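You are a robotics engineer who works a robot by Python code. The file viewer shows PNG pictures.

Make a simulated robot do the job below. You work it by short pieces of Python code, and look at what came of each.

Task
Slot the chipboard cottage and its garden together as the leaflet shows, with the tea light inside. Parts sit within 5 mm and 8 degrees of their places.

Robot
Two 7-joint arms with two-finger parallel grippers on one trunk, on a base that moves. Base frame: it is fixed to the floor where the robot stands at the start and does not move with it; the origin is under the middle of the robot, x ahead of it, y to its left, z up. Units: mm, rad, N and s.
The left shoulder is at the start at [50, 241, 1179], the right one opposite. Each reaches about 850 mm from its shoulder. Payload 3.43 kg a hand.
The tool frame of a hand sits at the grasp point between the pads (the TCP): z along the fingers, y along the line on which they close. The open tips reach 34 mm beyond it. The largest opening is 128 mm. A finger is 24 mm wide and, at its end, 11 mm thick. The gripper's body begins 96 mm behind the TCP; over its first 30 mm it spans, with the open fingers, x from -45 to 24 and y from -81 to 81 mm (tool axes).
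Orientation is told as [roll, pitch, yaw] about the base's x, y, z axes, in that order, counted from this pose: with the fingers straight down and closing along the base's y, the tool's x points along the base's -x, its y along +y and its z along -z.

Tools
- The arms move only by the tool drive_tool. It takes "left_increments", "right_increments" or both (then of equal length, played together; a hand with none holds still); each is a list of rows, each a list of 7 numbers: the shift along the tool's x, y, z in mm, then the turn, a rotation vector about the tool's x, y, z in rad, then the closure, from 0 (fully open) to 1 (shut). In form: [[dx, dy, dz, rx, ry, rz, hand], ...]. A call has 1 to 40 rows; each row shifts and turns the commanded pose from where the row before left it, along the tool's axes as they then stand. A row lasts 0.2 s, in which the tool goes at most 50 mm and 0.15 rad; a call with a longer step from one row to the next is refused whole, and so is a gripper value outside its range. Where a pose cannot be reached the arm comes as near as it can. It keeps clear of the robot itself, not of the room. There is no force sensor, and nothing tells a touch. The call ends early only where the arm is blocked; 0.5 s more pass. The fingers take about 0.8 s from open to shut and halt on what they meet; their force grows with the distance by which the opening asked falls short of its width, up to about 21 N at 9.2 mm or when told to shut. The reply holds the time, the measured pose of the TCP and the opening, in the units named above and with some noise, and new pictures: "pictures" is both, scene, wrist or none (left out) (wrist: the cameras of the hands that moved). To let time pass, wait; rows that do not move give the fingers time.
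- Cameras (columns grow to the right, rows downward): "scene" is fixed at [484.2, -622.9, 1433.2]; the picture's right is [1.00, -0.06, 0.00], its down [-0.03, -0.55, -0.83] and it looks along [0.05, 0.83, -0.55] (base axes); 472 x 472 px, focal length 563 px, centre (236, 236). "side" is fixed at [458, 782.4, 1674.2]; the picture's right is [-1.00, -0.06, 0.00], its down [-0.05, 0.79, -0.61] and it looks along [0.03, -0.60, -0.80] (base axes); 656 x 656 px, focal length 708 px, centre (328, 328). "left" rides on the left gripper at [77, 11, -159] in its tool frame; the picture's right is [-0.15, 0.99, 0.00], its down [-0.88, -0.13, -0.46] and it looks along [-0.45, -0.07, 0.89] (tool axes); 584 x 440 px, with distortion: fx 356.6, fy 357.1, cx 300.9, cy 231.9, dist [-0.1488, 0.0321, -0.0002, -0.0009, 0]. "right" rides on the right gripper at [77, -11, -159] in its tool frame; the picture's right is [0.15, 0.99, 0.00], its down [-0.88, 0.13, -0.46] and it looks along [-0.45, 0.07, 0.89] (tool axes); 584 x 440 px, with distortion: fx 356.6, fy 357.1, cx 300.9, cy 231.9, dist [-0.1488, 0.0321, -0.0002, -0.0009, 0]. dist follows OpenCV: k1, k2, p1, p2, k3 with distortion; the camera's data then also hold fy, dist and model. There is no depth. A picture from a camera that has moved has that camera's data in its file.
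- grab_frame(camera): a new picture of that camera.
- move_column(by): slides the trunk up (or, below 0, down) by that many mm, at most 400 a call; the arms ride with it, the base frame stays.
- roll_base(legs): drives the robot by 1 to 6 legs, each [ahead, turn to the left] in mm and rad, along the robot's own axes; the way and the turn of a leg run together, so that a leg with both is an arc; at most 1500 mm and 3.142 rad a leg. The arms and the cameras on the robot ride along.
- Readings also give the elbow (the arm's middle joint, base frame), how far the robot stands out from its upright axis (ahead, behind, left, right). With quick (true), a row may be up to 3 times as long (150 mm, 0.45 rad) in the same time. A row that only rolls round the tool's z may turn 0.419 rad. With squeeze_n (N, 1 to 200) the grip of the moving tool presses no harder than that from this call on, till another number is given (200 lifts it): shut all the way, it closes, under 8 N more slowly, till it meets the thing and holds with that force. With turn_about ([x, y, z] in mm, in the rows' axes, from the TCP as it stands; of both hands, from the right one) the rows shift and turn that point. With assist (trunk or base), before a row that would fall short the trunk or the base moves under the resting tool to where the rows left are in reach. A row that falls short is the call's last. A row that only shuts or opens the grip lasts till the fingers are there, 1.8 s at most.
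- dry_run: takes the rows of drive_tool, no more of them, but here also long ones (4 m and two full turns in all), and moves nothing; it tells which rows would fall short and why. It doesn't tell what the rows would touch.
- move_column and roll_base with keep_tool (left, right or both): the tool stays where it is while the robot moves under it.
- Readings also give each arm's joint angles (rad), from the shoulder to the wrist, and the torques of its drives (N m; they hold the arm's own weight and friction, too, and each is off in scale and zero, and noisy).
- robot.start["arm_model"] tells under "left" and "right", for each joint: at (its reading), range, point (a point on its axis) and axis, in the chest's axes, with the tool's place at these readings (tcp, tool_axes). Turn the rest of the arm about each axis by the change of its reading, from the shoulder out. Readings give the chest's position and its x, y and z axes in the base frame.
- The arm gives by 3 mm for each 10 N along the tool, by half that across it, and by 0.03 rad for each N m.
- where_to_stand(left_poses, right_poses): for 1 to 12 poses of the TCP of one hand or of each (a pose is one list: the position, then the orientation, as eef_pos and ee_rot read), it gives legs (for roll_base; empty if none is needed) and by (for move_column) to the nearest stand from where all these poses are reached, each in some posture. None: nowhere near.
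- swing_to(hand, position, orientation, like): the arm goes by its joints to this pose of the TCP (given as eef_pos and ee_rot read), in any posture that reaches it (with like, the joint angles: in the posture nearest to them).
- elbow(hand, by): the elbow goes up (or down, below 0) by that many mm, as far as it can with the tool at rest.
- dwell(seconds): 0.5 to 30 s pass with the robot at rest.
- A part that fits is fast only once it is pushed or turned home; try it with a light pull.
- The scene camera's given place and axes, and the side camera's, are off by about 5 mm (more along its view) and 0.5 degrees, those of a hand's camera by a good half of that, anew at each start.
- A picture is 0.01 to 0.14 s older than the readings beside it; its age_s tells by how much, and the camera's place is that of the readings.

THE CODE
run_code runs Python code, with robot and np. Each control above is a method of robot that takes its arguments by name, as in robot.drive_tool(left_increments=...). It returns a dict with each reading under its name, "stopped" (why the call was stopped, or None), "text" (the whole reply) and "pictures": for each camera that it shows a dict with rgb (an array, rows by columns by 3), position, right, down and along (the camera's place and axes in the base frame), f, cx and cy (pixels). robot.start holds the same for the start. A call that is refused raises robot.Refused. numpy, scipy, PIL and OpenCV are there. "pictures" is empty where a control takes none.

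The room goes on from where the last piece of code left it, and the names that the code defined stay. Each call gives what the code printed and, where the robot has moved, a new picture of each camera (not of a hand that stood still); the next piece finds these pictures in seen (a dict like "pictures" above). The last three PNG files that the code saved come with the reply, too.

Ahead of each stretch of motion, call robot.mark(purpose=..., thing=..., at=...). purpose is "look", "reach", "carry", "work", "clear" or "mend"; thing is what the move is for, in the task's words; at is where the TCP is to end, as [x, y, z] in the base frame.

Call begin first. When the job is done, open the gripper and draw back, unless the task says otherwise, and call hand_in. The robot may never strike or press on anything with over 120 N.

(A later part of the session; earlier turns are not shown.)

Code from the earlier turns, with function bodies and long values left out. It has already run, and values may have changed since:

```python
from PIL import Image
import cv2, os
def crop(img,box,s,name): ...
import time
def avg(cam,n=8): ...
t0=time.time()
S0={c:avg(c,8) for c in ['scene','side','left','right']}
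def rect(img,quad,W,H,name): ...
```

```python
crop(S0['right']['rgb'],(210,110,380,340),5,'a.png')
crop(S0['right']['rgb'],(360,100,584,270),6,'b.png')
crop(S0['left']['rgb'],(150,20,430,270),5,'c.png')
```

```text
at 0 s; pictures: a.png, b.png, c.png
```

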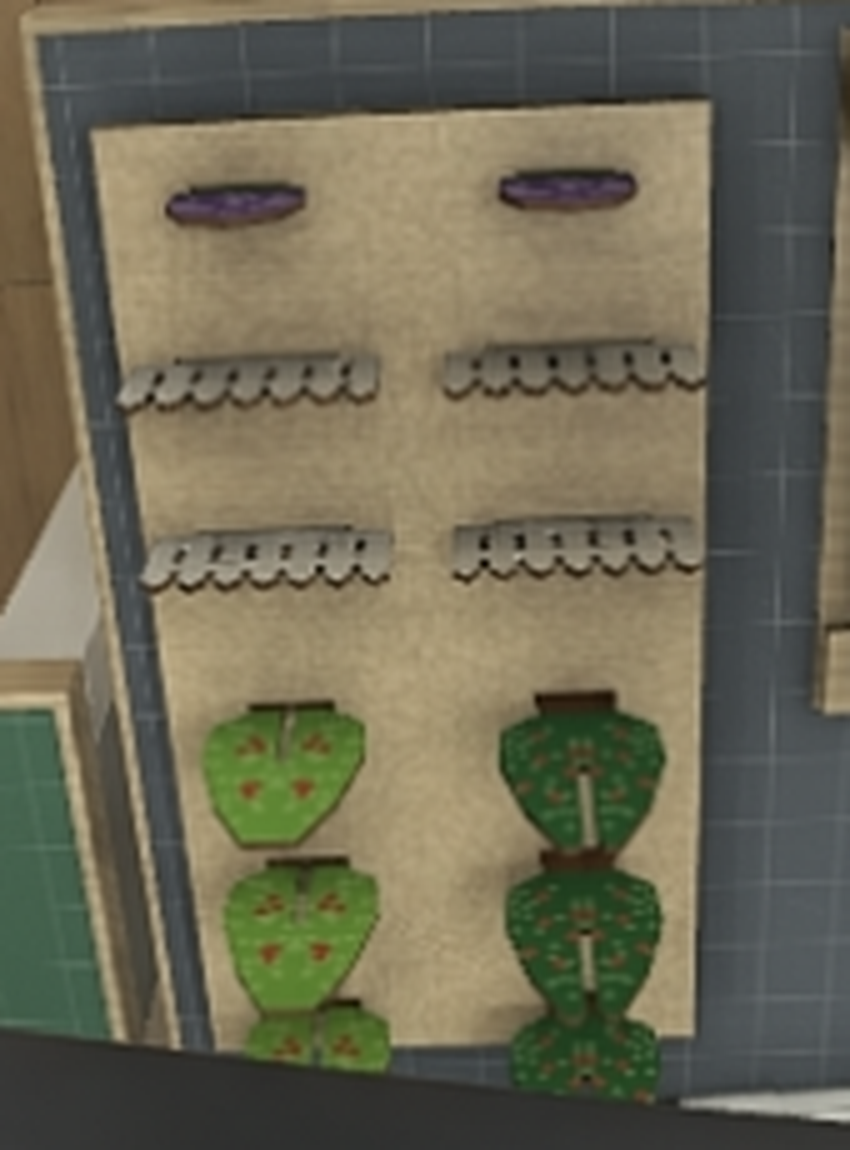

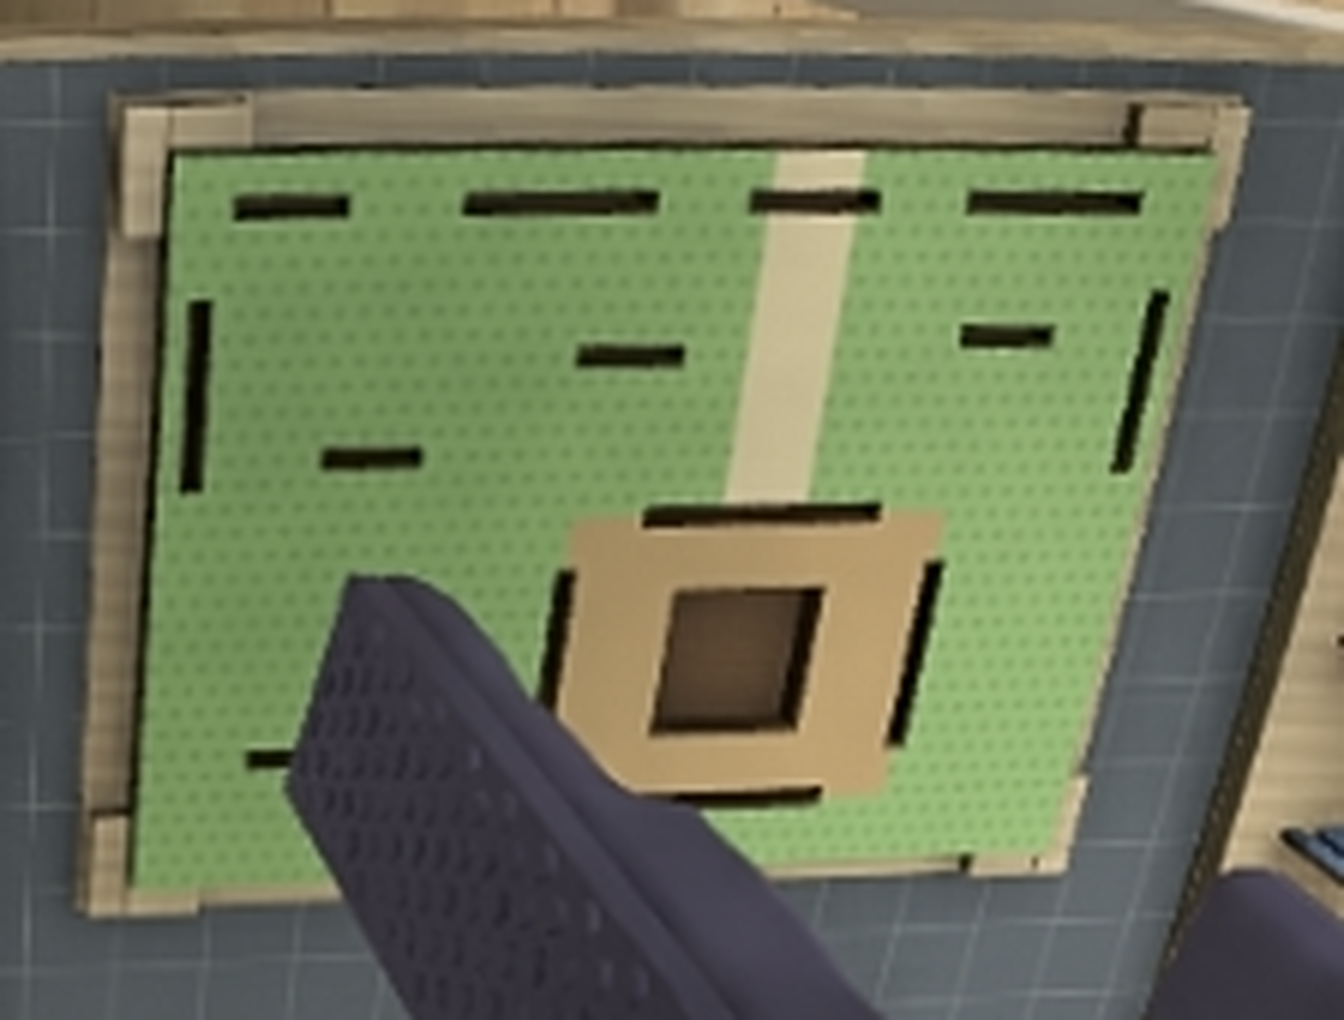

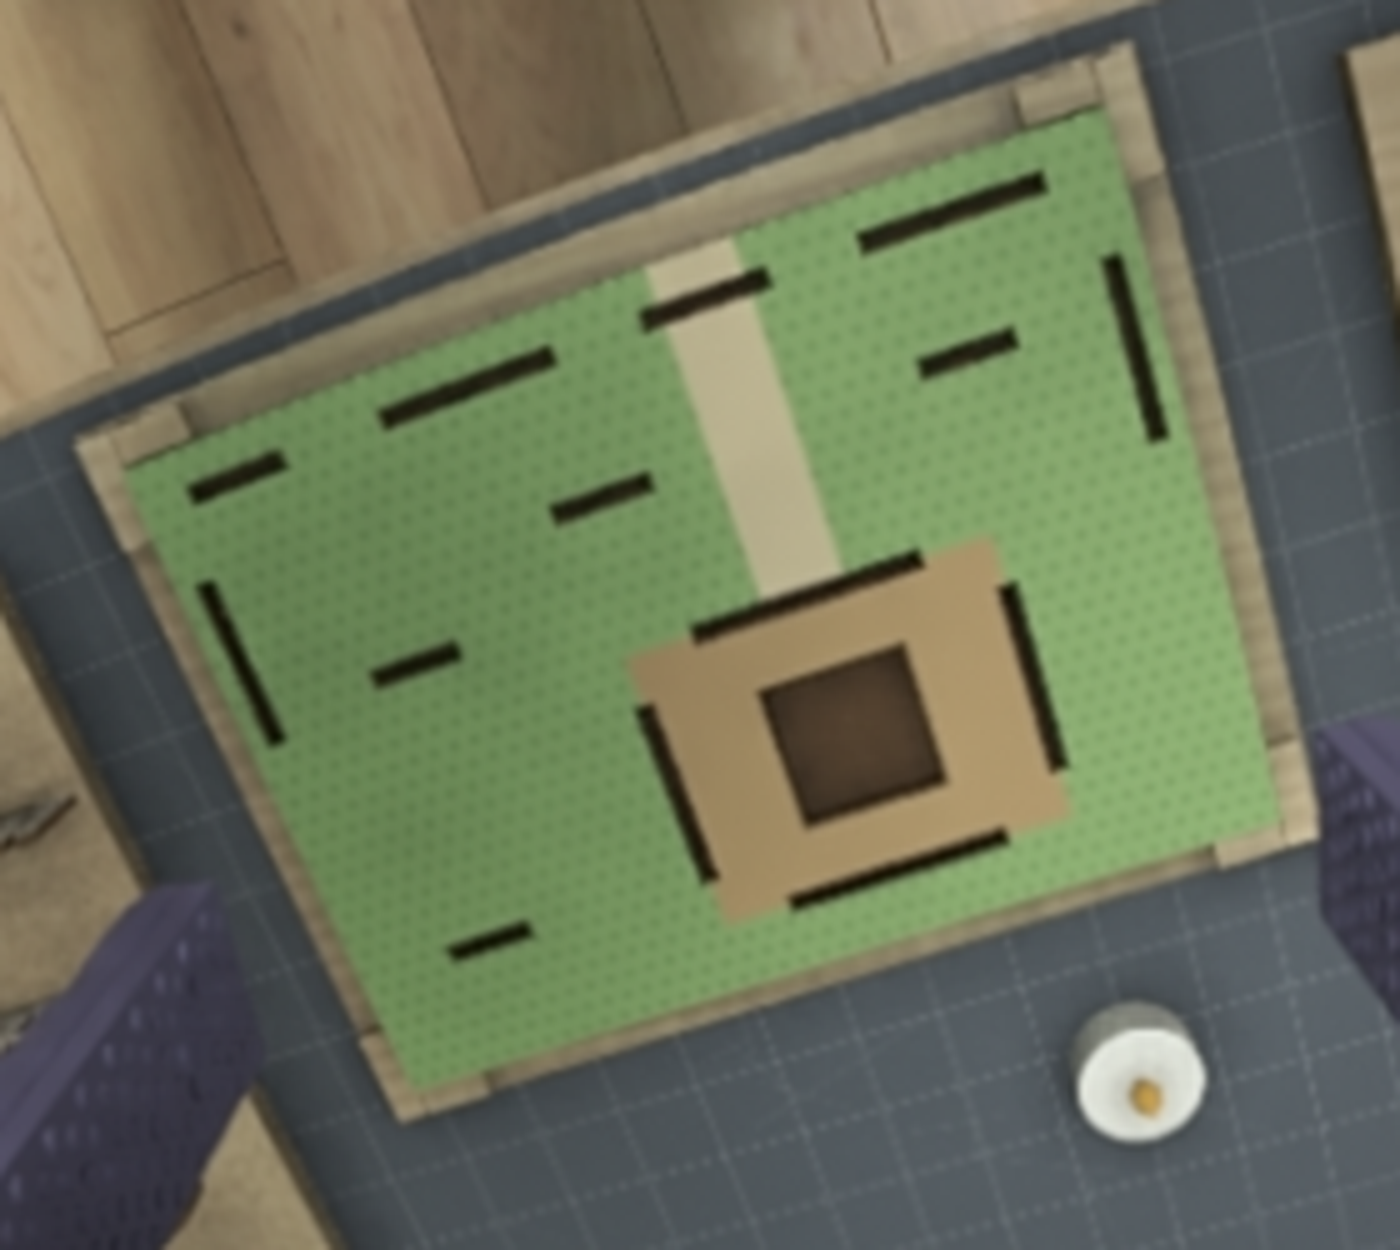

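```python
from scipy.spatial.transform import Rotation as Rot
from scipy.optimize import least_squares
np.set_printoptions(precision=2,suppress=True,linewidth=160)
R0=np.diag([-1.,1,-1])
def rpy2R(r): return Rot.from_euler('xyz',r).as_matrix()@R0
def R2rpy(R): return Rot.from_matrix(R@R0.T).as_euler('xyz')
def camR(p):
    M=np.array([p['right'],p['down'],p['along']]).T
    U,_,Vt=np.linalg.svd(M); return U@Vt
class Cam:
    def __init__(s,p,pos=None,R=None):
        s.rgb=p['rgb']; s.pos=np.array(p['position'],float) if pos is None else pos
        s.R=camR(p) if R is None else R
        s.fx=p['f']; s.fy=p.get('fy',p['f']); s.cx=p['cx']; s.cy=p['cy']; s.d=np.array(p.get('dist',np.zeros(5)),float); s.p=p
    def proj(s,X):
        X=np.asarray(X,float); c=(X-s.pos)@s.R
        x=c[...,0]/c[...,2]; y=c[...,1]/c[...,2]
        k1,k2,p1,p2,k3=s.d; r2=x*x+y*y
        f=1+k1*r2+k2*r2*r2+k3*r2**3
        xd=x*f+2*p1*x*y+p2*(r2+2*x*x); yd=y*f+p1*(r2+2*y*y)+2*p2*x*y
        return np.stack([s.fx*xd+s.cx,s.fy*yd+s.cy],-1)
    def ray(s,uv):
        uv=np.asarray(uv,float); xd=(uv[...,0]-s.cx)/s.fx; yd=(uv[...,1]-s.cy)/s.fy
        x,y=xd.copy(),yd.copy(); k1,k2,p1,p2,k3=s.d
        for _ in range(25):
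            r2=x*x+y*y; f=1+k1*r2+k2*r2*r2+k3*r2**3
            x=(xd-2*p1*x*y-p2*(r2+2*x*x))/f; y=(yd-p1*(r2+2*y*y)-2*p2*x*y)/f
        d=np.stack([x,y,np.ones_like(x)],-1)@s.R.T
        return d/np.linalg.norm(d,axis=-1,keepdims=True)
    def onz(s,uv,z):
        d=s.ray(uv); return s.pos+d*((z-s.pos[2])/d[...,2])[...,None]
    def onplane(s,uv,p0,n):
        d=s.ray(uv); return s.pos+d*(((np.array(p0)-s.pos)@n)/(d@n))[...,None]
def tri(obs):
    A=np.zeros((3,3));b=np.zeros(3)
    for c,uv in obs:
        d=c.ray(uv);M=np.eye(3)-np.outer(d,d);A+=M;b+=M@c.pos
    X=np.linalg.solve(A,b)
    return X,np.array([np.linalg.norm(c.proj(X)-uv) for c,uv in obs])
def ortho(c,o,u,v,ur,vr,s,img=None):
    # picture of plane o+a*u+b*v ; columns a rising, rows b falling
    a=np.arange(ur[0],ur[1],1/s)+.5/s; b=np.arange(vr[1],vr[0],-1/s)-.5/s
    A,B=np.meshgrid(a,b); X=np.array(o)+A[...,None]*np.array(u)+B[...,None]*np.array(v)
    uv=c.proj(X).astype(np.float32)
    return cv2.remap(c.rgb if img is None else img,uv[...,0],uv[...,1],cv2.INTER_CUBIC)
C0={k:Cam(v) for k,v in S0.items()}
def cp(box,s,xy): return np.array([box[0]+xy[0]/s-.5,box[1]+xy[1]/s-.5])
f_sc=lambda x,y:cp((90,130),5,(x,y)); f_sd=lambda x,y:cp((190,170),4.5,(x,y)); f_r=lambda x,y:cp((360,100),6,(x,y)); f_l=lambda x,y:cp((150,20),5,(x,y))
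pts={'bushA':[(303,801),(941,775),(630,355),(602,498)],'bushB':[(222,982),(997,565),(291,208),(237,477)],'treeL':[(260,643),(1014,1023),(1007,336),(968,353)],'tree2':[(398,904),(837,636),(371,458),(416,665)],'arch':[(184,746),(1078,863),(815,202),(706,299)]}
for k,v in pts.items():
    o=[(C0['scene'],f_sc(*v[0])),(C0['side'],f_sd(*v[1])),(C0['right'],f_r(*v[2])),(C0['left'],f_l(*v[3]))]
    print(k,*tri(o),tri(o[:2])[0],tri(o[2:])[0])
for h in ['left','right']:
    R=rpy2R(robot.start[h+'_ee_rot']); p=np.array(robot.start[h+'_eef_pos'])
    print(R.T@(C0[h].pos-p)); print(np.array2string(R.T@C0[h].R,precision=4))
print(robot.grab_frame(camera='left').keys())
```

```text
bushA [383.64 155.92 815.22] [2.74 4.52 3.84 2.61] [385.53 149.12 814.57] [381.7  159.55 816.78]
bushB [363.81  64.18 814.91] [2.65 4.61 3.52 3.02] [365.74  57.19 815.64] [362.17  68.14 814.4 ]
treeL [361.14 251.27 816.42] [2.83 4.42 4.22 2.57] [363.04 244.81 814.33] [359.05 254.25 819.51]
tree2 [419.11  99.38 814.99] [2.88 4.75 3.58 2.69] [420.89  92.17 815.19] [417.24 103.36 816.  ]
arch [339.41 189.21 816.18] [2.86 4.38 3.95 2.97] [341.06 182.44 814.9 ] [337.84 192.99 817.29]
[  78.85   12.02 -160.43]
[[-0.1466 -0.8803 -0.4513]
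 [ 0.9892 -0.1304 -0.067 ]
 [ 0.0002 -0.4562  0.8899]]
[  78.73  -11.11 -157.31]
[[ 0.1477 -0.8808 -0.45  ]
 [ 0.989   0.1325  0.0653]
 [ 0.0021 -0.4547  0.8907]]
dict_keys(['stopped', 'text', 'taken', 'pictures'])
at 0 s; pictures: none, as the robot has not moved
```

```python
for h in ['left','right']:
    for i in range(4):
        p=robot.grab_frame(camera=h)['pictures'][h]
        print(h,p['position'],np.array2string(p['right'],precision=4),np.array2string(p['along'],precision=4),p['age_s'])
print(robot.start['left_eef_pos'],robot.start['left_ee_rot'],robot.start['left_joint angles'])
print([x for x in dir(robot) if not x.startswith('__')])
r=robot.dry_run(left_increments=[[0,0,100,0,0,0,0]])
print(r)
```

```text
left [ 314.9  209.5 1274.7] [ 0.1456  0.9893 -0.0013] [ 0.4504 -0.0675 -0.8902] 0.115
left [ 314.9  209.5 1274.7] [ 0.1456  0.9893 -0.0013] [ 0.4504 -0.0675 -0.8902] 0.115
left [ 314.9  209.5 1274.7] [ 0.1456  0.9893 -0.0013] [ 0.4504 -0.0675 -0.8902] 0.115
left [ 314.9  209.5 1274.7] [ 0.1456  0.9893 -0.0013] [ 0.4504 -0.0675 -0.8902] 0.115
right [ 284.7  -93.5 1304.3] [-0.1467  0.9892  0.0007] [ 0.4509  0.0675 -0.89  ] 0.123
right [ 284.7  -93.5 1304.3] [-0.1467  0.9892  0.0007] [ 0.4509  0.0675 -0.89  ] 0.123
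right [ 284.7  -93.5 1304.3] [-0.1467  0.9892  0.0007] [ 0.4509  0.0675 -0.89  ] 0.123
right [ 284.7  -93.5 1304.3] [-0.1467  0.9892  0.0007] [ 0.4509  0.0675 -0.89  ] 0.123
[393.6, 197.4, 1114.2] [-0.001, 0.001, 0.001] [1.831, 0.801, -1.319, 1.904, -1.239, 1.915, -1.955]
['Refused', '_answer', '_n', 'start']
{'stopped': None, 'text': 'every row is in reach', 'every row is in reach': '', 'pictures': {}}
at 0 s; pictures: scene, side
```

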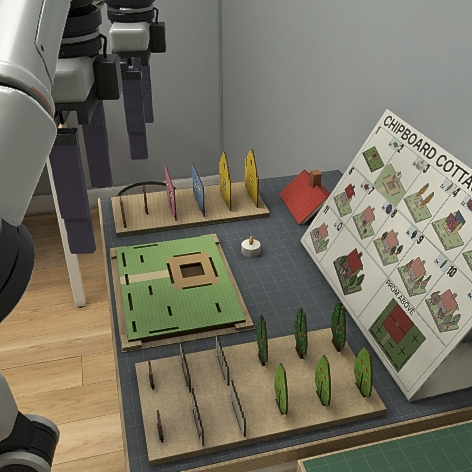

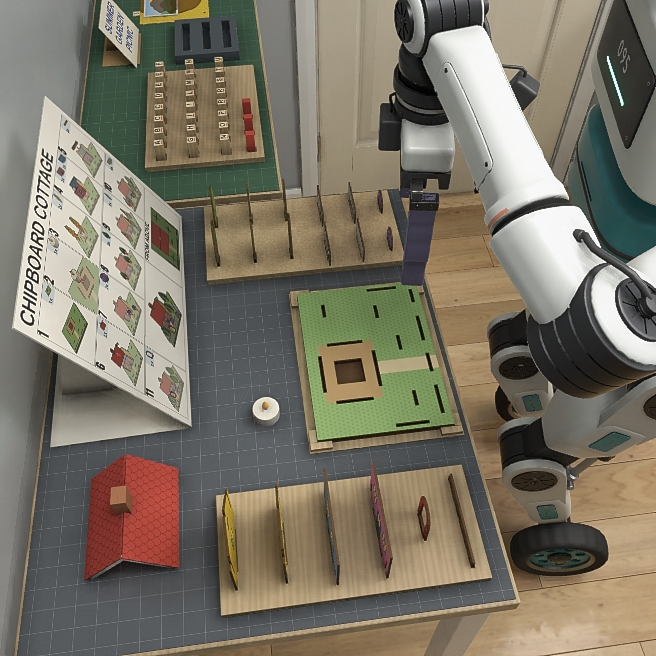

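```python
ims=[ortho(C0[k],[0,0,815],[0,-1,0],[1,0,0],(-330,-20),(305,555),2.4) for k in ['scene','side','left','right']]
Image.fromarray(np.vstack([np.hstack(ims[:2]),np.hstack(ims[2:])])).save('a.png')
```

```text
at 0 s; pictures: a.png
```

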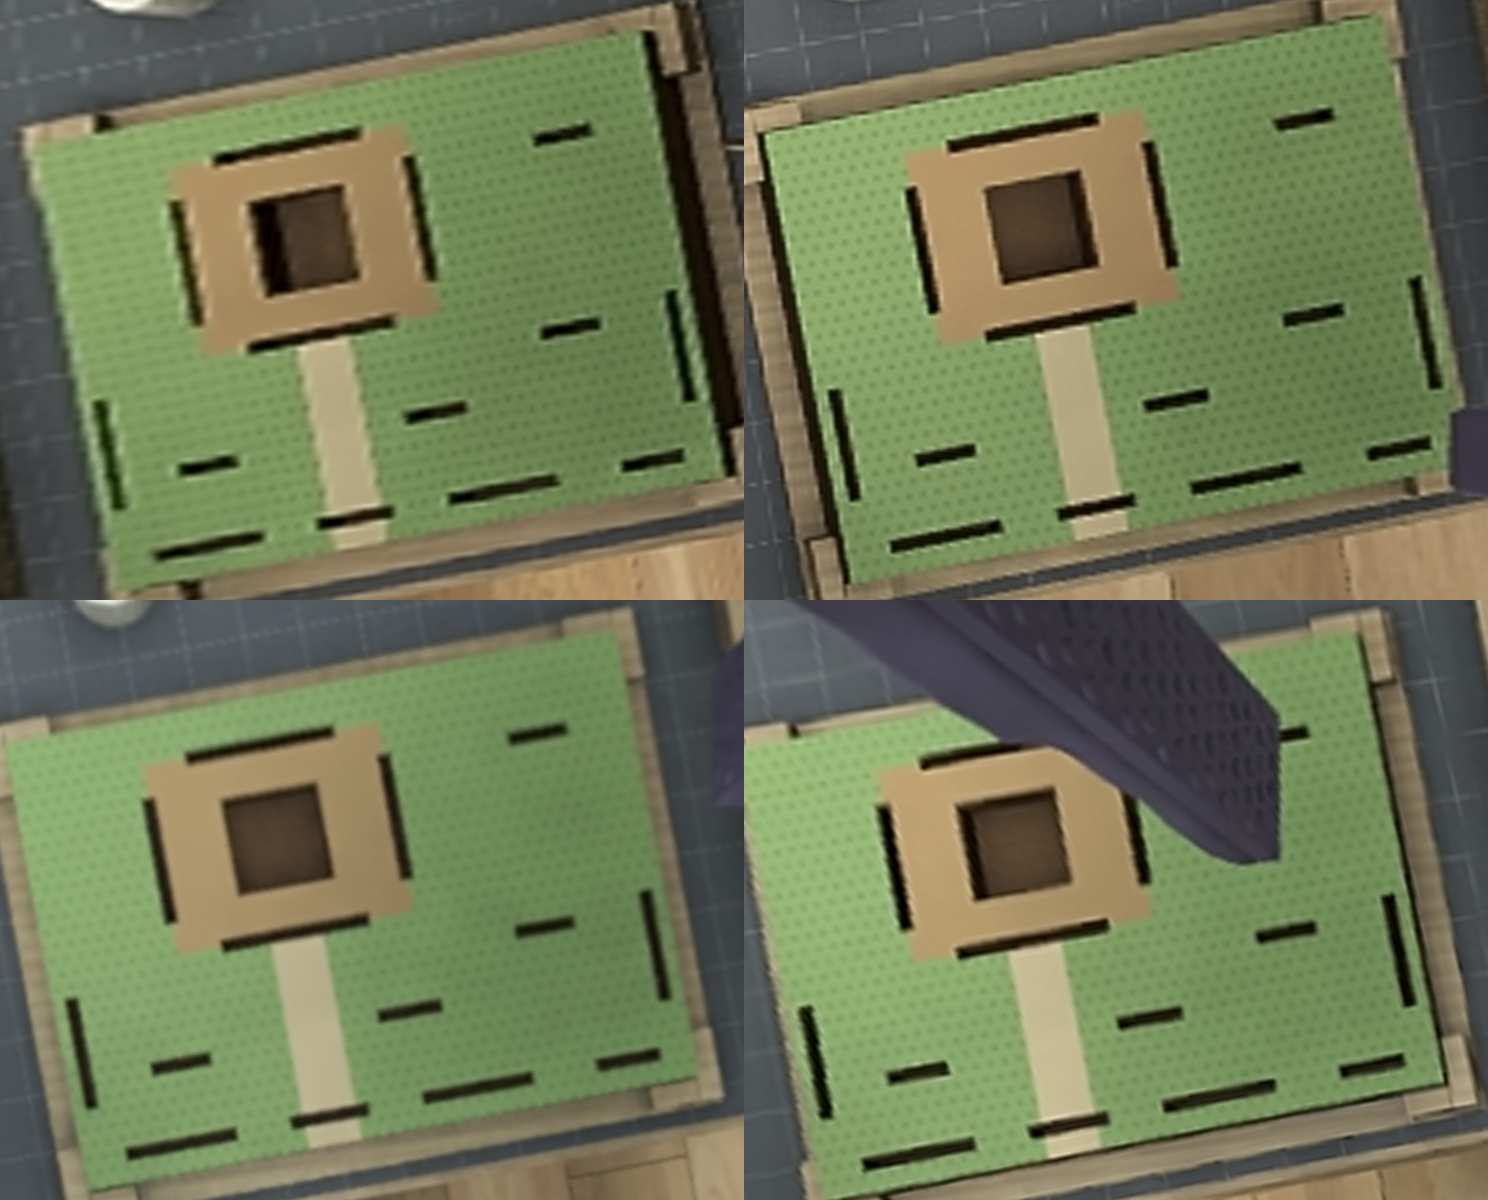

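```python
from scipy.ndimage import map_coordinates, gaussian_filter
def lp(x,y): return np.array([555-(y-600)/2.4,330-x/2.4,815.])
yaw=np.radians(10.6)
def axes(yaw): return np.array([np.cos(yaw),np.sin(yaw),0]),np.array([-np.sin(yaw),np.cos(yaw),0]),np.array([0,0,1.])
ea,eb,ez=axes(yaw)
# name: centre px in left ortho, dir ('b' long along b), length
SL={'back':((260,745),'b',62),'front':((296,932),'b',62),'gabL':((160,860),'a',53),'gabR':((395,817),'a',53),
'tree3':((537,734),'b',24),'tree2':((545,926),'b',24),'tree1':((181,1063),'b',24),'bushA':((409,1010),'b',26),'bushB':((628,1060),'b',26),
'fenFL':((181,1144),'b',46),'fenFR':((478,1088),'b',46),'fenL':((81,1053),'a',46),'fenR':((655,944),'a',46),'arch':((330,1116),'b',32)}
def samp(c,X,img):
    uv=c.proj(X); return map_coordinates(img,[uv[...,1],uv[...,0]],order=1,mode='nearest')
def gray(c):
    if not hasattr(c,'g'): c.g=c.rgb[...,1].astype(float)
    return c.g
def darkspan(t,pr,half):
    # edges of dark interval about 0
    n=len(t); mid=np.abs(t)<half+1
    i0=np.where(mid)[0][np.argmin(pr[mid])] if half<5 else n//2
    out=[]
    for sgn in (-1,1):
        if half<5:
            lo=np.percentile(pr[np.abs(t-t[i0])<0.8],50)
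            hi=np.median(pr[(sgn*(t-t[i0])>half+1.5)&(sgn*(t-t[i0])<half+4)])
        else:
            lo=np.median(pr[(sgn*t>half-7)&(sgn*t<half-3)]); hi=np.median(pr[(sgn*t>half+2)&(sgn*t<half+5)])
        th=(lo+hi)/2; i=i0
        while 0<i<n-1 and pr[i]<th: i+=sgn
        if i in(0,n-1) or hi-lo<25 or i==i0: return None
        j=i-sgn; out.append(t[j]+(t[i]-t[j])*(th-pr[j])/(pr[i]-pr[j]))
    return out
def fitslot(c,X,el,ew,L,Wd=4.8,it=3):
    X=np.array(X,float); g=gray(c)
    for k in range(it):
        t=np.arange(-9,9.01,.1); s=np.linspace(-L/2+4,L/2-4,25)
        pr=samp(c,X+t[:,None,None]*ew+s[None,:,None]*el,g).mean(1)
        e=darkspan(t,pr,Wd/2+(1.5 if k==0 else 0))
        if e is None: return None
        X=X+ew*np.mean(e); w=e[1]-e[0]
        t=np.arange(-L/2-8,L/2+8.01,.1); s=np.linspace(-1,1,5)
        pr=samp(c,X+t[:,None,None]*el+s[None,:,None]*ew,g).mean(1)
        e=darkspan(t,pr,L/2)
        if e is None: return None
        X=X+el*np.mean(e); l=e[1]-e[0]
    return X,l,w
off={'left':(0,0),'scene':(25,-1),'side':(23,-14),'right':(-4,7)}
obs0={}
for k in off:
    obs0[k]={}
    for n,(px,d,L) in SL.items():
        X=lp(px[0]+off[k][0],px[1]+off[k][1])
        el,ew=(eb,ea) if d=='b' else (ea,eb)
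        r=fitslot(C0[k],X,el,ew,L)
        if r is not None:
            obs0[k][n]=C0[k].proj(r[0]); print(k,n,r[0],round(r[1],1),round(r[2],2))
        else: print(k,n,None)
```

```text
left back [494.54 221.75 815.  ] 62.6 4.99
left front [416.32 206.91 815.  ] 62.3 5.04
left gabL [446.15 263.37 815.  ] 52.6 5.12
left gabR [464.57 165.28 815.  ] 52.7 5.09
left tree3 [499.14 106.   815.  ] 24.5 5.12
left tree2 [418.67 103.03 815.  ] 24.8 5.1
left tree1 [361.66 254.51 815.  ] 24.9 5.22
left bushA [383.77 159.2  815.  ] 26.8 5.06
left bushB [363.4   68.09 815.  ] 26.8 5.1
left fenFL [328.19 254.3  815.  ] 46.7 5.12
left fenFR [351.57 130.79 815.  ] 46.7 5.14
left fenL [365.91 295.96 815.  ] 46.7 5.12
left fenR [411.1   56.95 815.  ] 46.6 5.02
left arch [339.89 192.48 815.  ] 33.0 5.05
scene back [493.9  210.35 815.  ] 62.2 4.94
scene front [415.54 196.21 815.  ] 61.9 4.91
scene gabL [445.22 252.06 815.  ] 53.1 5.55
scene gabR [463.9  154.65 815.  ] 52.9 5.23
scene tree3 [498.67  95.45 815.  ] 24.1 5.06
scene tree2 [418.24  92.25 815.  ] 24.8 4.82
scene tree1 [360.78 243.27 815.  ] 24.4 4.91
scene bushA [383.04 148.2  815.  ] 25.4 4.94
scene bushB [362.81  57.9  815.  ] 26.0 4.93
scene fenFL [327.48 242.69 815.  ] 45.7 4.91
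scene fenFR [350.89 120.34 815.  ] 45.9 5.12
scene fenL [365.27 284.42 815.  ] 46.5 5.46
scene fenR [410.71  46.59 815.  ] 47.0 5.02
scene arch [339.12 181.84 815.  ] 32.2 4.93
side back [499.68 213.76 815.  ] 63.8 5.08
side front [420.72 198.19 815.  ] 63.4 5.07
side gabL [450.58 255.53 815.  ] 53.5 5.03
side gabR [469.82 156.49 815.  ] 53.3 5.08
side tree3 [505.06  96.62 815.  ] 24.5 5.26
side tree2 [423.7  92.8 815. ] 25.3 5.23
side tree1 [365.31 245.97 815.  ] 25.1 5.09
side bushA [388.   149.75 815.  ] 27.1 5.02
side bushB [368.01  57.13 815.  ] 26.7 5.11
side fenFL [331.54 245.69 815.  ] 47.0 5.14
side fenFR [355.67 120.72 815.  ] 46.6 5.11
side fenL [369.5  288.03 815.  ] 47.2 5.09
side fenR [416.14  46.07 815.  ] 47.2 5.1
side arch [343.6  183.22 815.  ] 32.6 5.03
right back None
right front [413.5  209.63 815.  ] 64.4 5.37
right gabL [443.31 267.12 815.  ] 52.7 5.25
right gabR None
right tree3 None
right tree2 [416.53 104.09 815.  ] 25.3 5.16
right tree1 [357.92 257.56 815.  ] 25.6 5.56
right bushA [380.76 160.84 815.  ] 27.5 5.19
right bushB [360.67  68.22 815.  ] 27.4 5.14
right fenFL [324.06 257.03 815.  ] 47.5 5.52
right fenFR [348.38 131.91 815.  ] 47.9 5.47
right fenL [362.12 299.81 815.  ] 47.6 5.44
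right fenR [408.85  57.13 815.  ] 47.3 5.3
right arch [336.22 194.66 815.  ] 33.9 5.37
at 0 s; pictures: none, as the robot has not moved
```

```python
names=list(SL)
def adj(c,d):
    return Cam(c.p,c.pos+d[:3],c.R@Rot.from_rotvec(d[3:6]).as_matrix())
cams=['scene','side','left','right']
X0=np.array([C0['left'].onz(obs0['left'][n],815)[:2] for n in names])
def res(x):
    z=x[24]; XY=x[25:].reshape(-1,2); r=[]
    for i,k in enumerate(cams):
        c=adj(C0[k],x[6*i:6*i+6]); s=1 if i<2 else .55
        r+=list(x[6*i:6*i+3]/(4*s))+list(x[6*i+3:6*i+6]/(0.006*s))
        for n,uv in obs0[k].items():
            r+=list((c.proj([*XY[names.index(n)],z])-uv)/0.15)
    return np.array(r)
sol=least_squares(res,np.r_[np.zeros(24),815,X0.ravel()],loss='soft_l1',x_scale='jac')
print(np.array2string(sol.x[:24].reshape(4,6),precision=4),sol.x[24],np.sqrt(np.mean(sol.fun**2)))
C1={k:adj(C0[k],sol.x[6*i:6*i+6]) for i,k in enumerate(cams)}
XY=sol.x[25:].reshape(-1,2); zp=sol.x[24]
O=XY[:4].mean(0); 
d=XY[names.index('fenFL')]-XY[names.index('bushB')]; yaw=np.arctan2(-d[0],d[1]); print(np.degrees(yaw),O)
ea,eb,ez=axes(yaw)
for n,xy in zip(names,XY): print(n,xy,np.array([(xy-O)@ea[:2],(xy-O)@eb[:2]]))
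O3=np.array([*O,zp])
ims=[ortho(C1[k],O3-[0,0,20],-eb,ea,(-380,420),(-180,340),0.95) for k in cams]
Image.fromarray(np.vstack([np.hstack(ims[:2]),np.hstack(ims[2:])])).save('a.png')
```

```text
[[-0.1603  0.0886  0.3275  0.0047  0.0012 -0.0015]
 [-3.5093  2.3157 -0.9095 -0.0035  0.0009  0.0034]
 [-0.6018 -0.8124  2.5767 -0.0003 -0.0012 -0.0024]
 [ 1.8744  0.1293 -2.0594 -0.0003 -0.0062  0.0013]] 814.1007267619536 0.3644323595146573
10.808004972281164 [455.81 212.79]
back [495.27 220.3 ] [40.17 -0.02]
front [416.43 205.26] [-40.09  -0.01]
gabL [446.34 262.17] [-0.04 50.28]
gabR [465.19 163.42] [ -0.04 -50.25]
tree3 [500.17 103.68] [  23.12 -115.49]
tree2 [419.1  100.45] [ -57.12 -103.46]
tree1 [361.28 253.04] [-85.3   57.26]
bushA [383.7  157.05] [-81.28 -41.23]
bushB [363.41  65.14] [-118.44 -127.7 ]
fenFL [327.6  252.75] [-118.44   63.29]
fenFR [351.36 128.4 ] [-118.42  -63.3 ]
fenL [365.58 294.84] [-73.25  97.51]
fenR [411.48  53.95] [ -73.33 -147.71]
arch [339.47 190.63] [-118.43    0.05]
at 0 s; pictures: a.png
```

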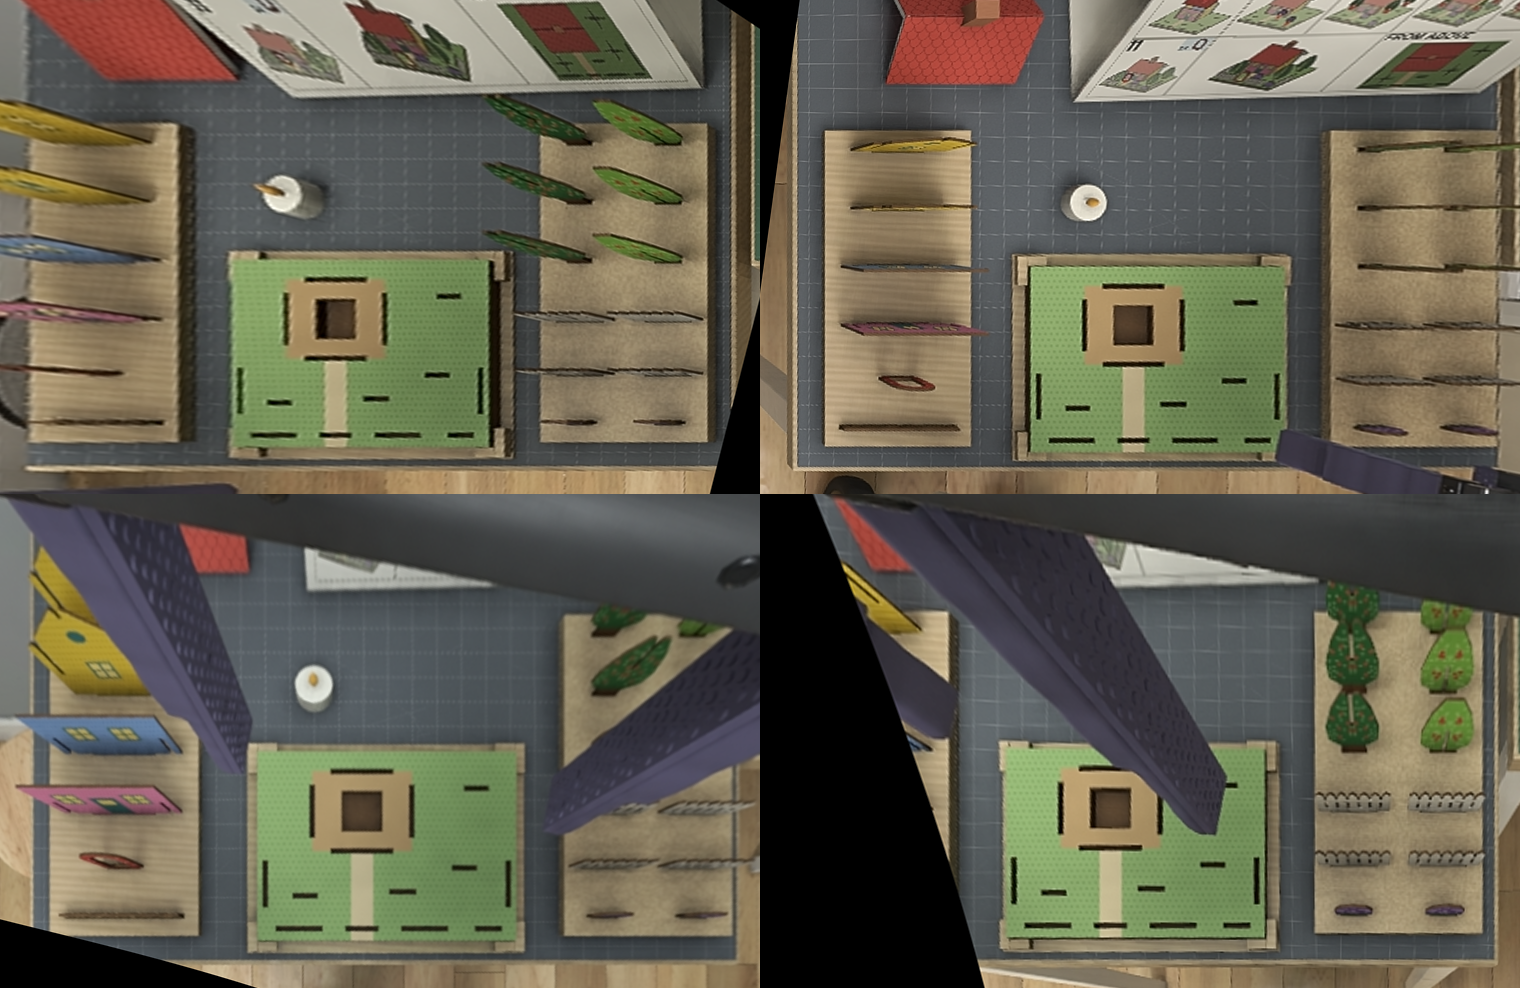

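```python
NOM={'back':(40,0),'front':(-40,0),'gabL':(0,50),'gabR':(0,-50),'tree3':(23,-115),'tree2':(-57,-103),'tree1':(-85,57),'bushA':(-81,-41),'bushB':(-118,-127.1),'fenFL':(-118,63),'fenFR':(-118,-63),'fenL':(-73,97),'fenR':(-73,-147),'arch':(-118,0)}
def res(x):
    O=x[24:27]; a,b,_=axes(x[27]); r=[]
    for i,k in enumerate(cams):
        c=adj(C0[k],x[6*i:6*i+6]); s=1 if i<2 else .55
        r+=list(x[6*i:6*i+3]/(4*s))+list(x[6*i+3:6*i+6]/(0.006*s))
        for n,uv in obs0[k].items():
            r+=list((c.proj(O+NOM[n][0]*a+NOM[n][1]*b)-uv)/0.1)
    return np.array(r)
sol=least_squares(res,np.r_[np.zeros(24),O3,yaw],loss='soft_l1',x_scale='jac')
print(np.array2string(sol.x[:24].reshape(4,6),precision=4),sol.x[24:27],np.degrees(sol.x[27]),np.sqrt(np.mean(sol.fun**2)))
C1={k:adj(C0[k],sol.x[6*i:6*i+6]) for i,k in enumerate(cams)}
O3=sol.x[24:27].copy(); yaw=sol.x[27]; ea,eb,ez=axes(yaw)
def W(a,b,h): return O3+a*ea+b*eb+h*ez
def toW(X): return (np.asarray(X)-O3)@np.array([ea,eb,ez]).T
f_sc2=lambda x,y:cp((110,280),5,(x,y)); f_sd2=lambda x,y:cp((70,430),3.5,(x,y)); f_l2=lambda x,y:cp((380,0),4,(x,y)); f_r2=lambda x,y:cp((210,110),5,(x,y))
def T(name,**k):
    X,e=tri([(C1[c],uv) for c,uv in k.items()]); print(name,toW(X),e); return X
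T('rackL near-in',scene=f_sc(134,516),side=f_sd2(1371,121),left=f_l2(159,122))
T('rackL far-in',scene=f_sc(897,411),side=f_sd2(511,229))
T('rackL near-out',scene=f_sc(106,337),side=f_sd2(1476,517))
T('rackR near-in',scene=f_sc2(126,416),right=f_r2(710,101))
T('rackR near-out',scene=f_sc2(198,905),right=f_r2(92,130),side=f_sd(887,89))
T('rackR far-in',side=f_sd(78,497),right=f_r2(694,1036))
T('flame',scene=f_sc(806,550),side=f_sd(340,1058),left=f_l(1146,1097))
T('tl top',scene=f_sc(805,570),side=f_sd(342,1072),left=f_l(1141,1085))
T('roof ridge L',scene=f_sc(1073,199),side=f_sd2(182,441))
T('roof eave nearL',scene=f_sc(948,323),side=f_sd2(382,483))
T('roof eave nearR',scene=f_sc(1046,472),side=f_sd2(380,132),left=f_l2(213,1135))
T('chim top',scene=f_sc(1129,207),side=f_sd2(169,229))
T('pink top R',scene=f_sc(425,297),side=f_sd2(1062,114),left=f_l2(381,547))
T('pink top L',scene=f_sc(376,175),side=f_sd2(1126,447),left=f_l2(757,436))
T('blue top R',scene=f_sc(568,282),side=f_sd2(892,135),left=f_l2(404,738))
T('blue top L',scene=f_sc(513,163),side=f_sd2(940,472),left=f_l2(763,629))
T('plate far R',scene=f_sc(779,950),side=f_sd(485,561),left=f_l(412,1091),right=f_r(132,890))
T('plate near L',scene=f_sc(130,592),side=f_sd(1190,1143),left=f_l(1103,108),right=f_r(1217,153))
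T('tray far R bottom',scene=f_sc(823,996),side=f_sd(449,562))
```

```text
[[-0.402   2.9071  0.6311  0.0041  0.0014 -0.0018]
 [-3.1814 -1.5724 -1.5005 -0.0046  0.0011  0.0034]
 [-0.7849 -1.6402  2.4646 -0.002  -0.0008 -0.0024]
 [ 2.3726  1.1895 -1.8252 -0.0005 -0.0073  0.0011]] [455.88 212.04 816.24] 10.812627913922846 0.5209608217532735
rackL near-in [-124.63  165.12   -3.67] [0.38 0.51 0.31]
rackL far-in [199.68 165.46  -2.1 ] [0.09 0.16]
rackL near-out [-124.51  315.17   -2.83] [0.15 0.28]
rackR near-in [-125.1  -205.24   -2.6 ] [0.25 0.27]
rackR near-out [-125.   -375.32   -3.07] [0.51 0.41 0.27]
rackR far-in [ 199.59 -204.74   -2.66] [0.23 0.21]
flame [125.18  48.32  13.14] [0.49 0.18 0.69]
tl top [125.28  48.16   4.38] [0.2  0.14 0.27]
roof ridge L [305.6  247.34  46.08] [0.23 0.45]
roof eave nearL [249.83 249.71 -11.38] [0.23 0.43]
roof eave nearR [249.15 115.66 -10.35] [0.3  0.35 0.33]
chim top [306.02 184.16  72.9 ] [0.15 0.28]
pink top R [  0.47 181.52  70.32] [0.88 0.18 1.47]
pink top L [ -0.3  298.97  69.79] [0.27 0.37 0.48]
blue top R [ 60.03 181.09  69.71] [0.59 0.21 0.94]
blue top L [ 60.05 298.98  68.98] [0.1  0.14 0.27]
plate far R [  59.68 -155.15   -0.84] [0.14 0.78 0.55 0.37]
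plate near L [-129.88  104.96   -0.85] [0.21 0.21 0.41 0.39]
tray far R bottom [  71.47 -166.11  -13.89] [0.3  0.31]
at 0 s; pictures: none, as the robot has not moved
```

```python
from PIL import ImageDraw
def grid(im,ur,vr,s,step=10,sgn=1,title=''):
    im=Image.fromarray(im); d=ImageDraw.Draw(im,'RGBA')
    for u in np.arange(np.ceil(ur[0]/step)*step,ur[1],step):
        x=(u-ur[0])*s-.5; d.line([(x,0),(x,im.height)],fill=(255,255,255,50)); d.text((x+2,im.height-12),str(int(u*sgn)),fill=(255,255,0,255))
    for v in np.arange(np.ceil(vr[0]/step)*step,vr[1],step):
        y=(vr[1]-v)*s-.5; d.line([(0,y),(im.width,y)],fill=(255,255,255,50)); d.text((2,y-11),str(int(v)),fill=(255,255,0,255))
    d.text((30,2),title,fill=(255,0,0,255))
    return np.array(im)
def face_a(c,a,b0,hw,hr,s,step=10,title=''):
    # plane a=const, columns: -b
    return grid(ortho(c,W(a,b0,0),-eb,ez,(-hw,hw),hr,s),(-hw,hw),hr,s,step,-1,title)
def face_b(c,b,a0,hw,hr,s,step=10,title=''):
    return grid(ortho(c,W(a0,b,0),ea,ez,(-hw,hw),hr,s),(-hw,hw),hr,s,step,1,title)
def top(c,h,ar,br,s,step=10,title=''):
    ur=(-br[1],-br[0])
    return grid(ortho(c,W(0,0,h),-eb,ea,ur,ar,s),ur,ar,s,step,-1,title)
def sheet(ims,n,name):
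    H=max(i.shape[0] for i in ims);Wd=max(i.shape[1] for i in ims); rows=(len(ims)+n-1)//n
    o=np.zeros((rows*(H+4),n*(Wd+4),3),np.uint8)
    for k,i in enumerate(ims): o[(k//n)*(H+4):(k//n)*(H+4)+i.shape[0],(k%n)*(Wd+4):(k%n)*(Wd+4)+i.shape[1]]=i
    Image.fromarray(o).save(name)
sheet([face_a(C1['left'],118.5,240,70,(-15,125),5),face_a(C1['scene'],178.5,240,70,(-15,125),5),face_a(C1['left'],58.5,240,70,(-15,125),5),face_a(C1['left'],-1.5,240,70,(-15,125),5)],2,'a.png')
sheet([face_a(C1['right'],58.5,-290,95,(-15,100),4),face_a(C1['scene'],178.5,-290,95,(-15,100),4),face_a(C1['right'],-1.5,-290,95,(-15,100),4),face_a(C1['right'],-106.5,-290,95,(-15,100),4)],2,'b.png')
sheet([top(C1['side'],-3,(-130,205),(160,320),3.2),top(C1['side'],-3,(-130,205),(-380,-200),3.2)],2,'c.png')
```

```text
at 0 s; pictures: a.png, b.png, c.png
```

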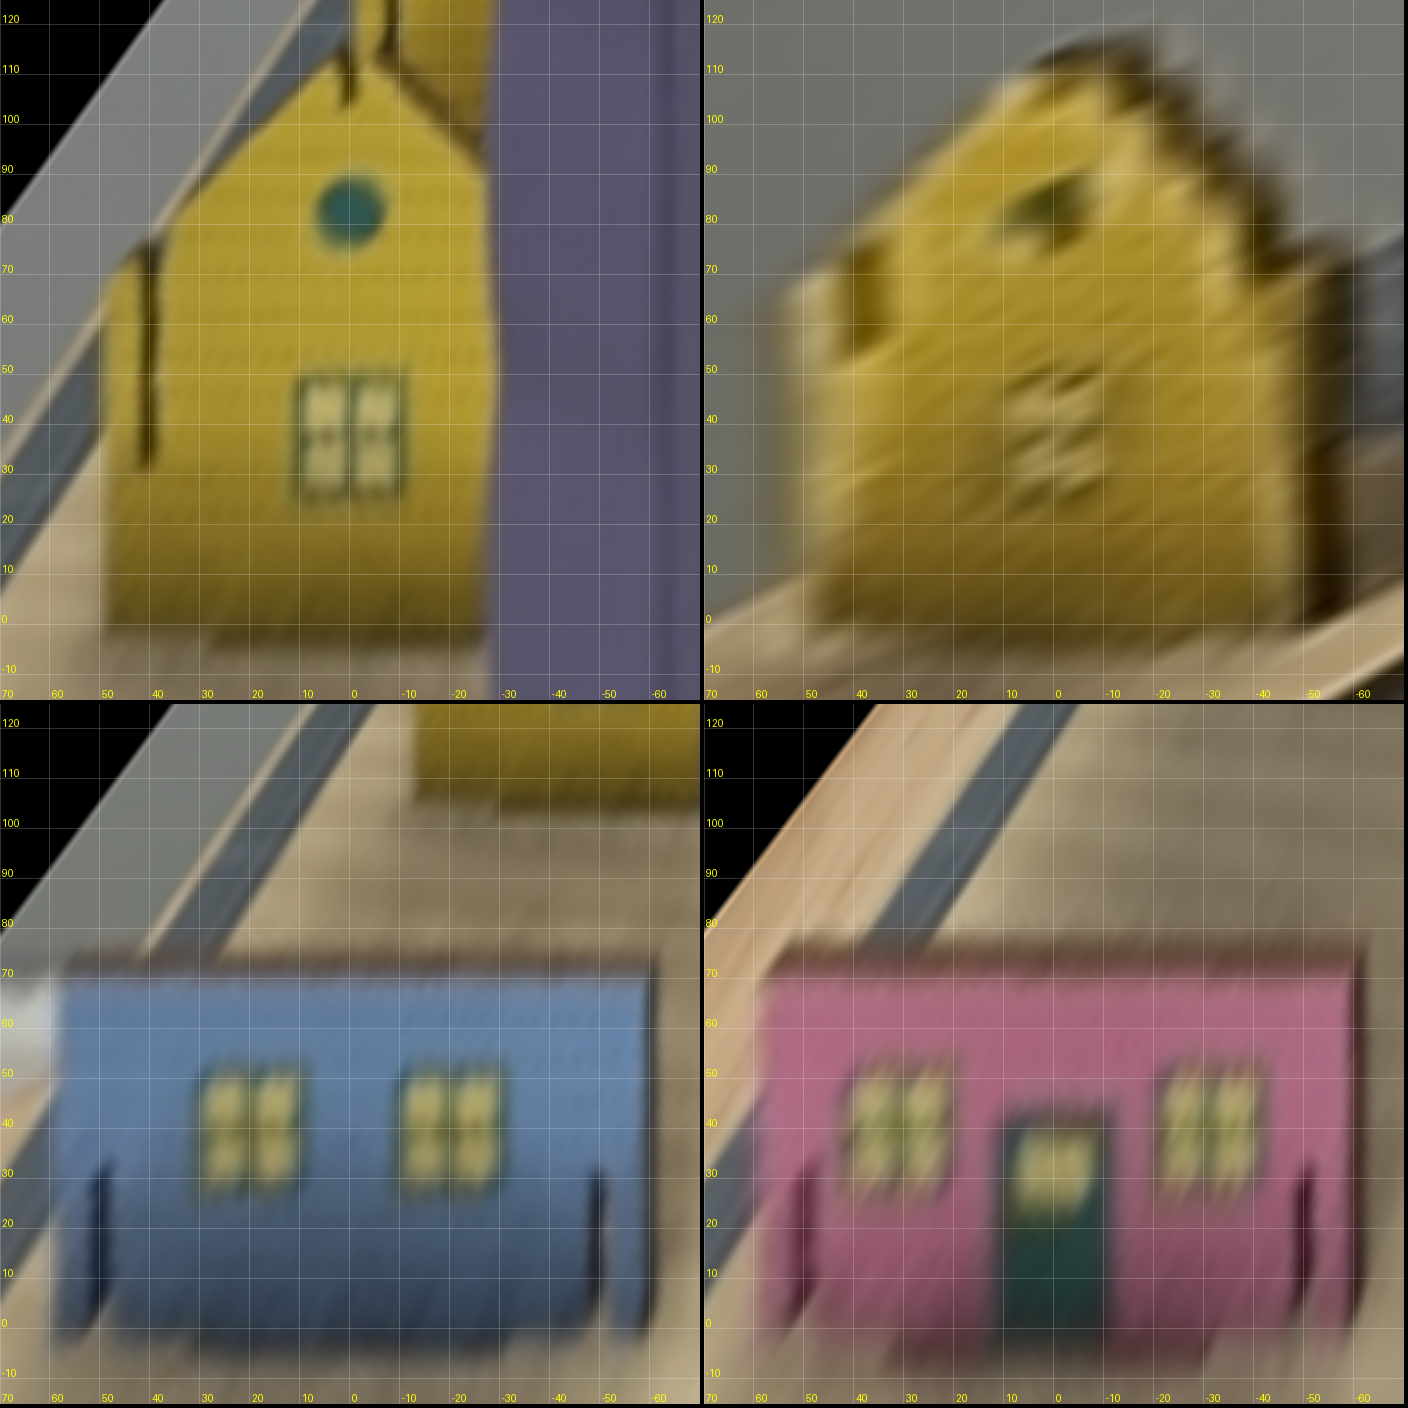

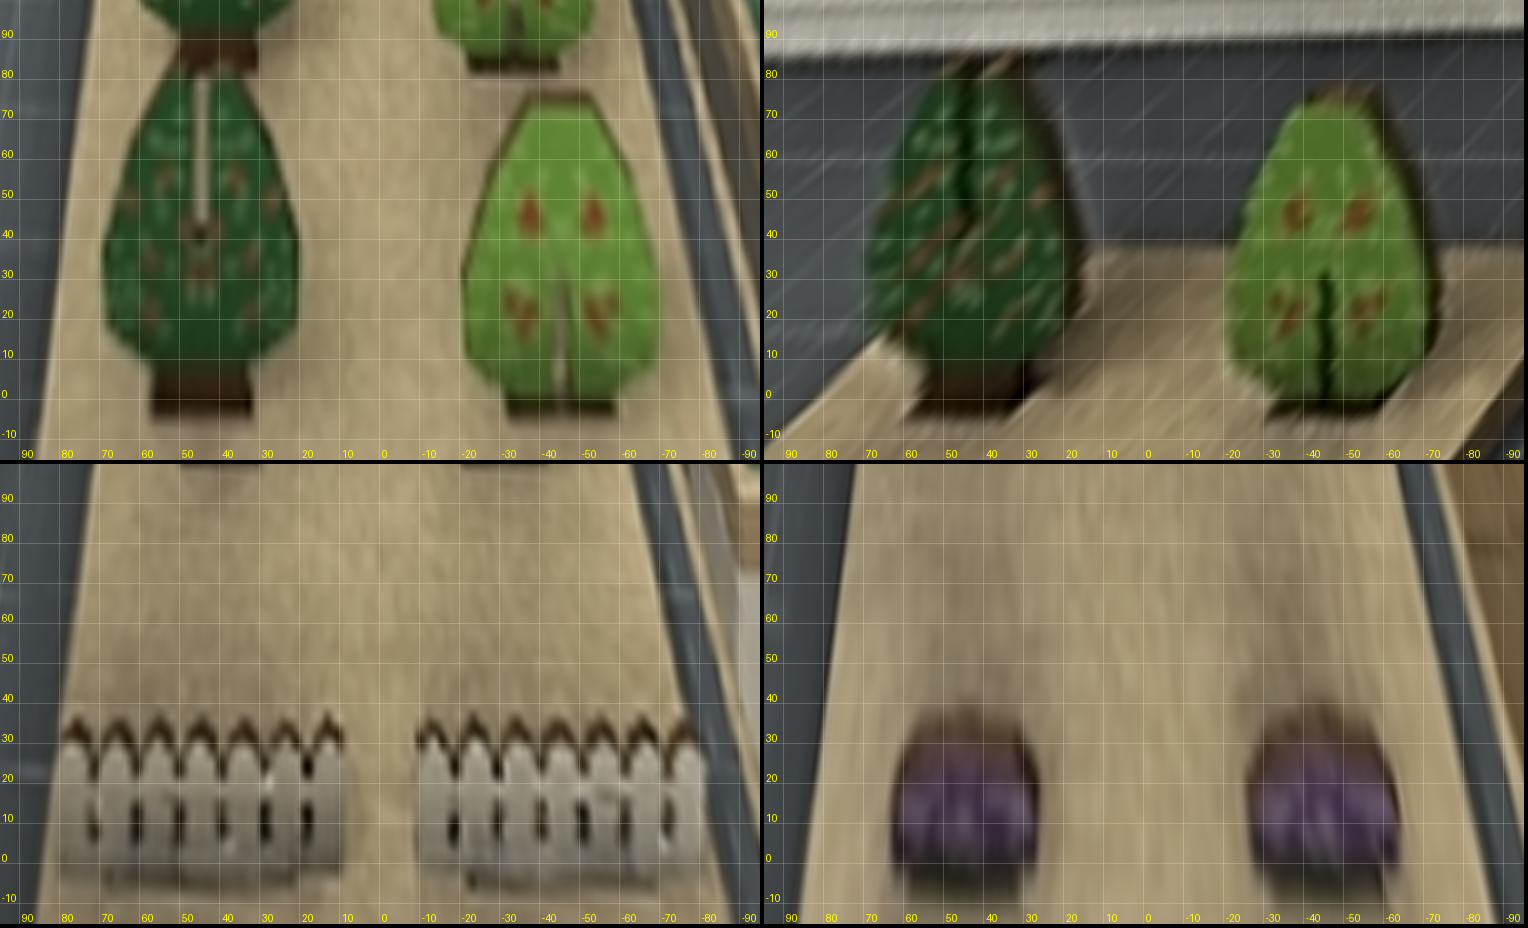

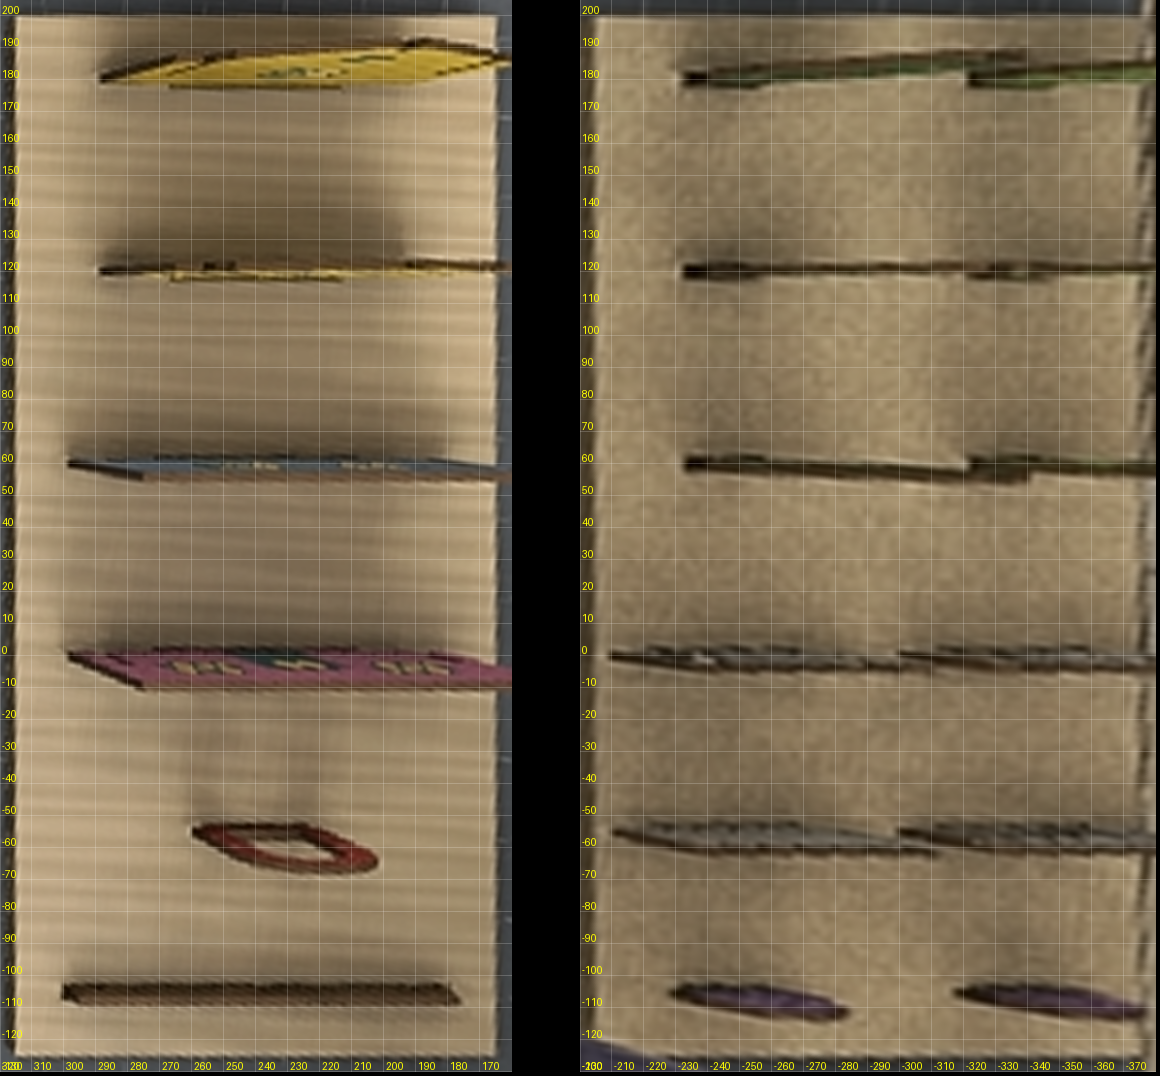

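```python
sheet([face_a(C1['left'],-106.5,240,70,(-25,65),5),face_a(C1['side'],-103.5,240,70,(-25,65),5),face_a(C1['left'],-56.5,240,70,(-25,65),5),face_a(C1['side'],-53.5,240,70,(-25,65),5),face_a(C1['right'],-106.5,240,70,(-25,65),5),face_a(C1['side'],-103.5,-290,70,(-25,65),5)],2,'a.png')
crop(S0['scene']['rgb'],(20,0,180,270),5,'b.png')
crop(S0['side']['rgb'],(360,50,480,300),5,'c.png')
```

```text
at 0 s; pictures: a.png, b.png, c.png
```

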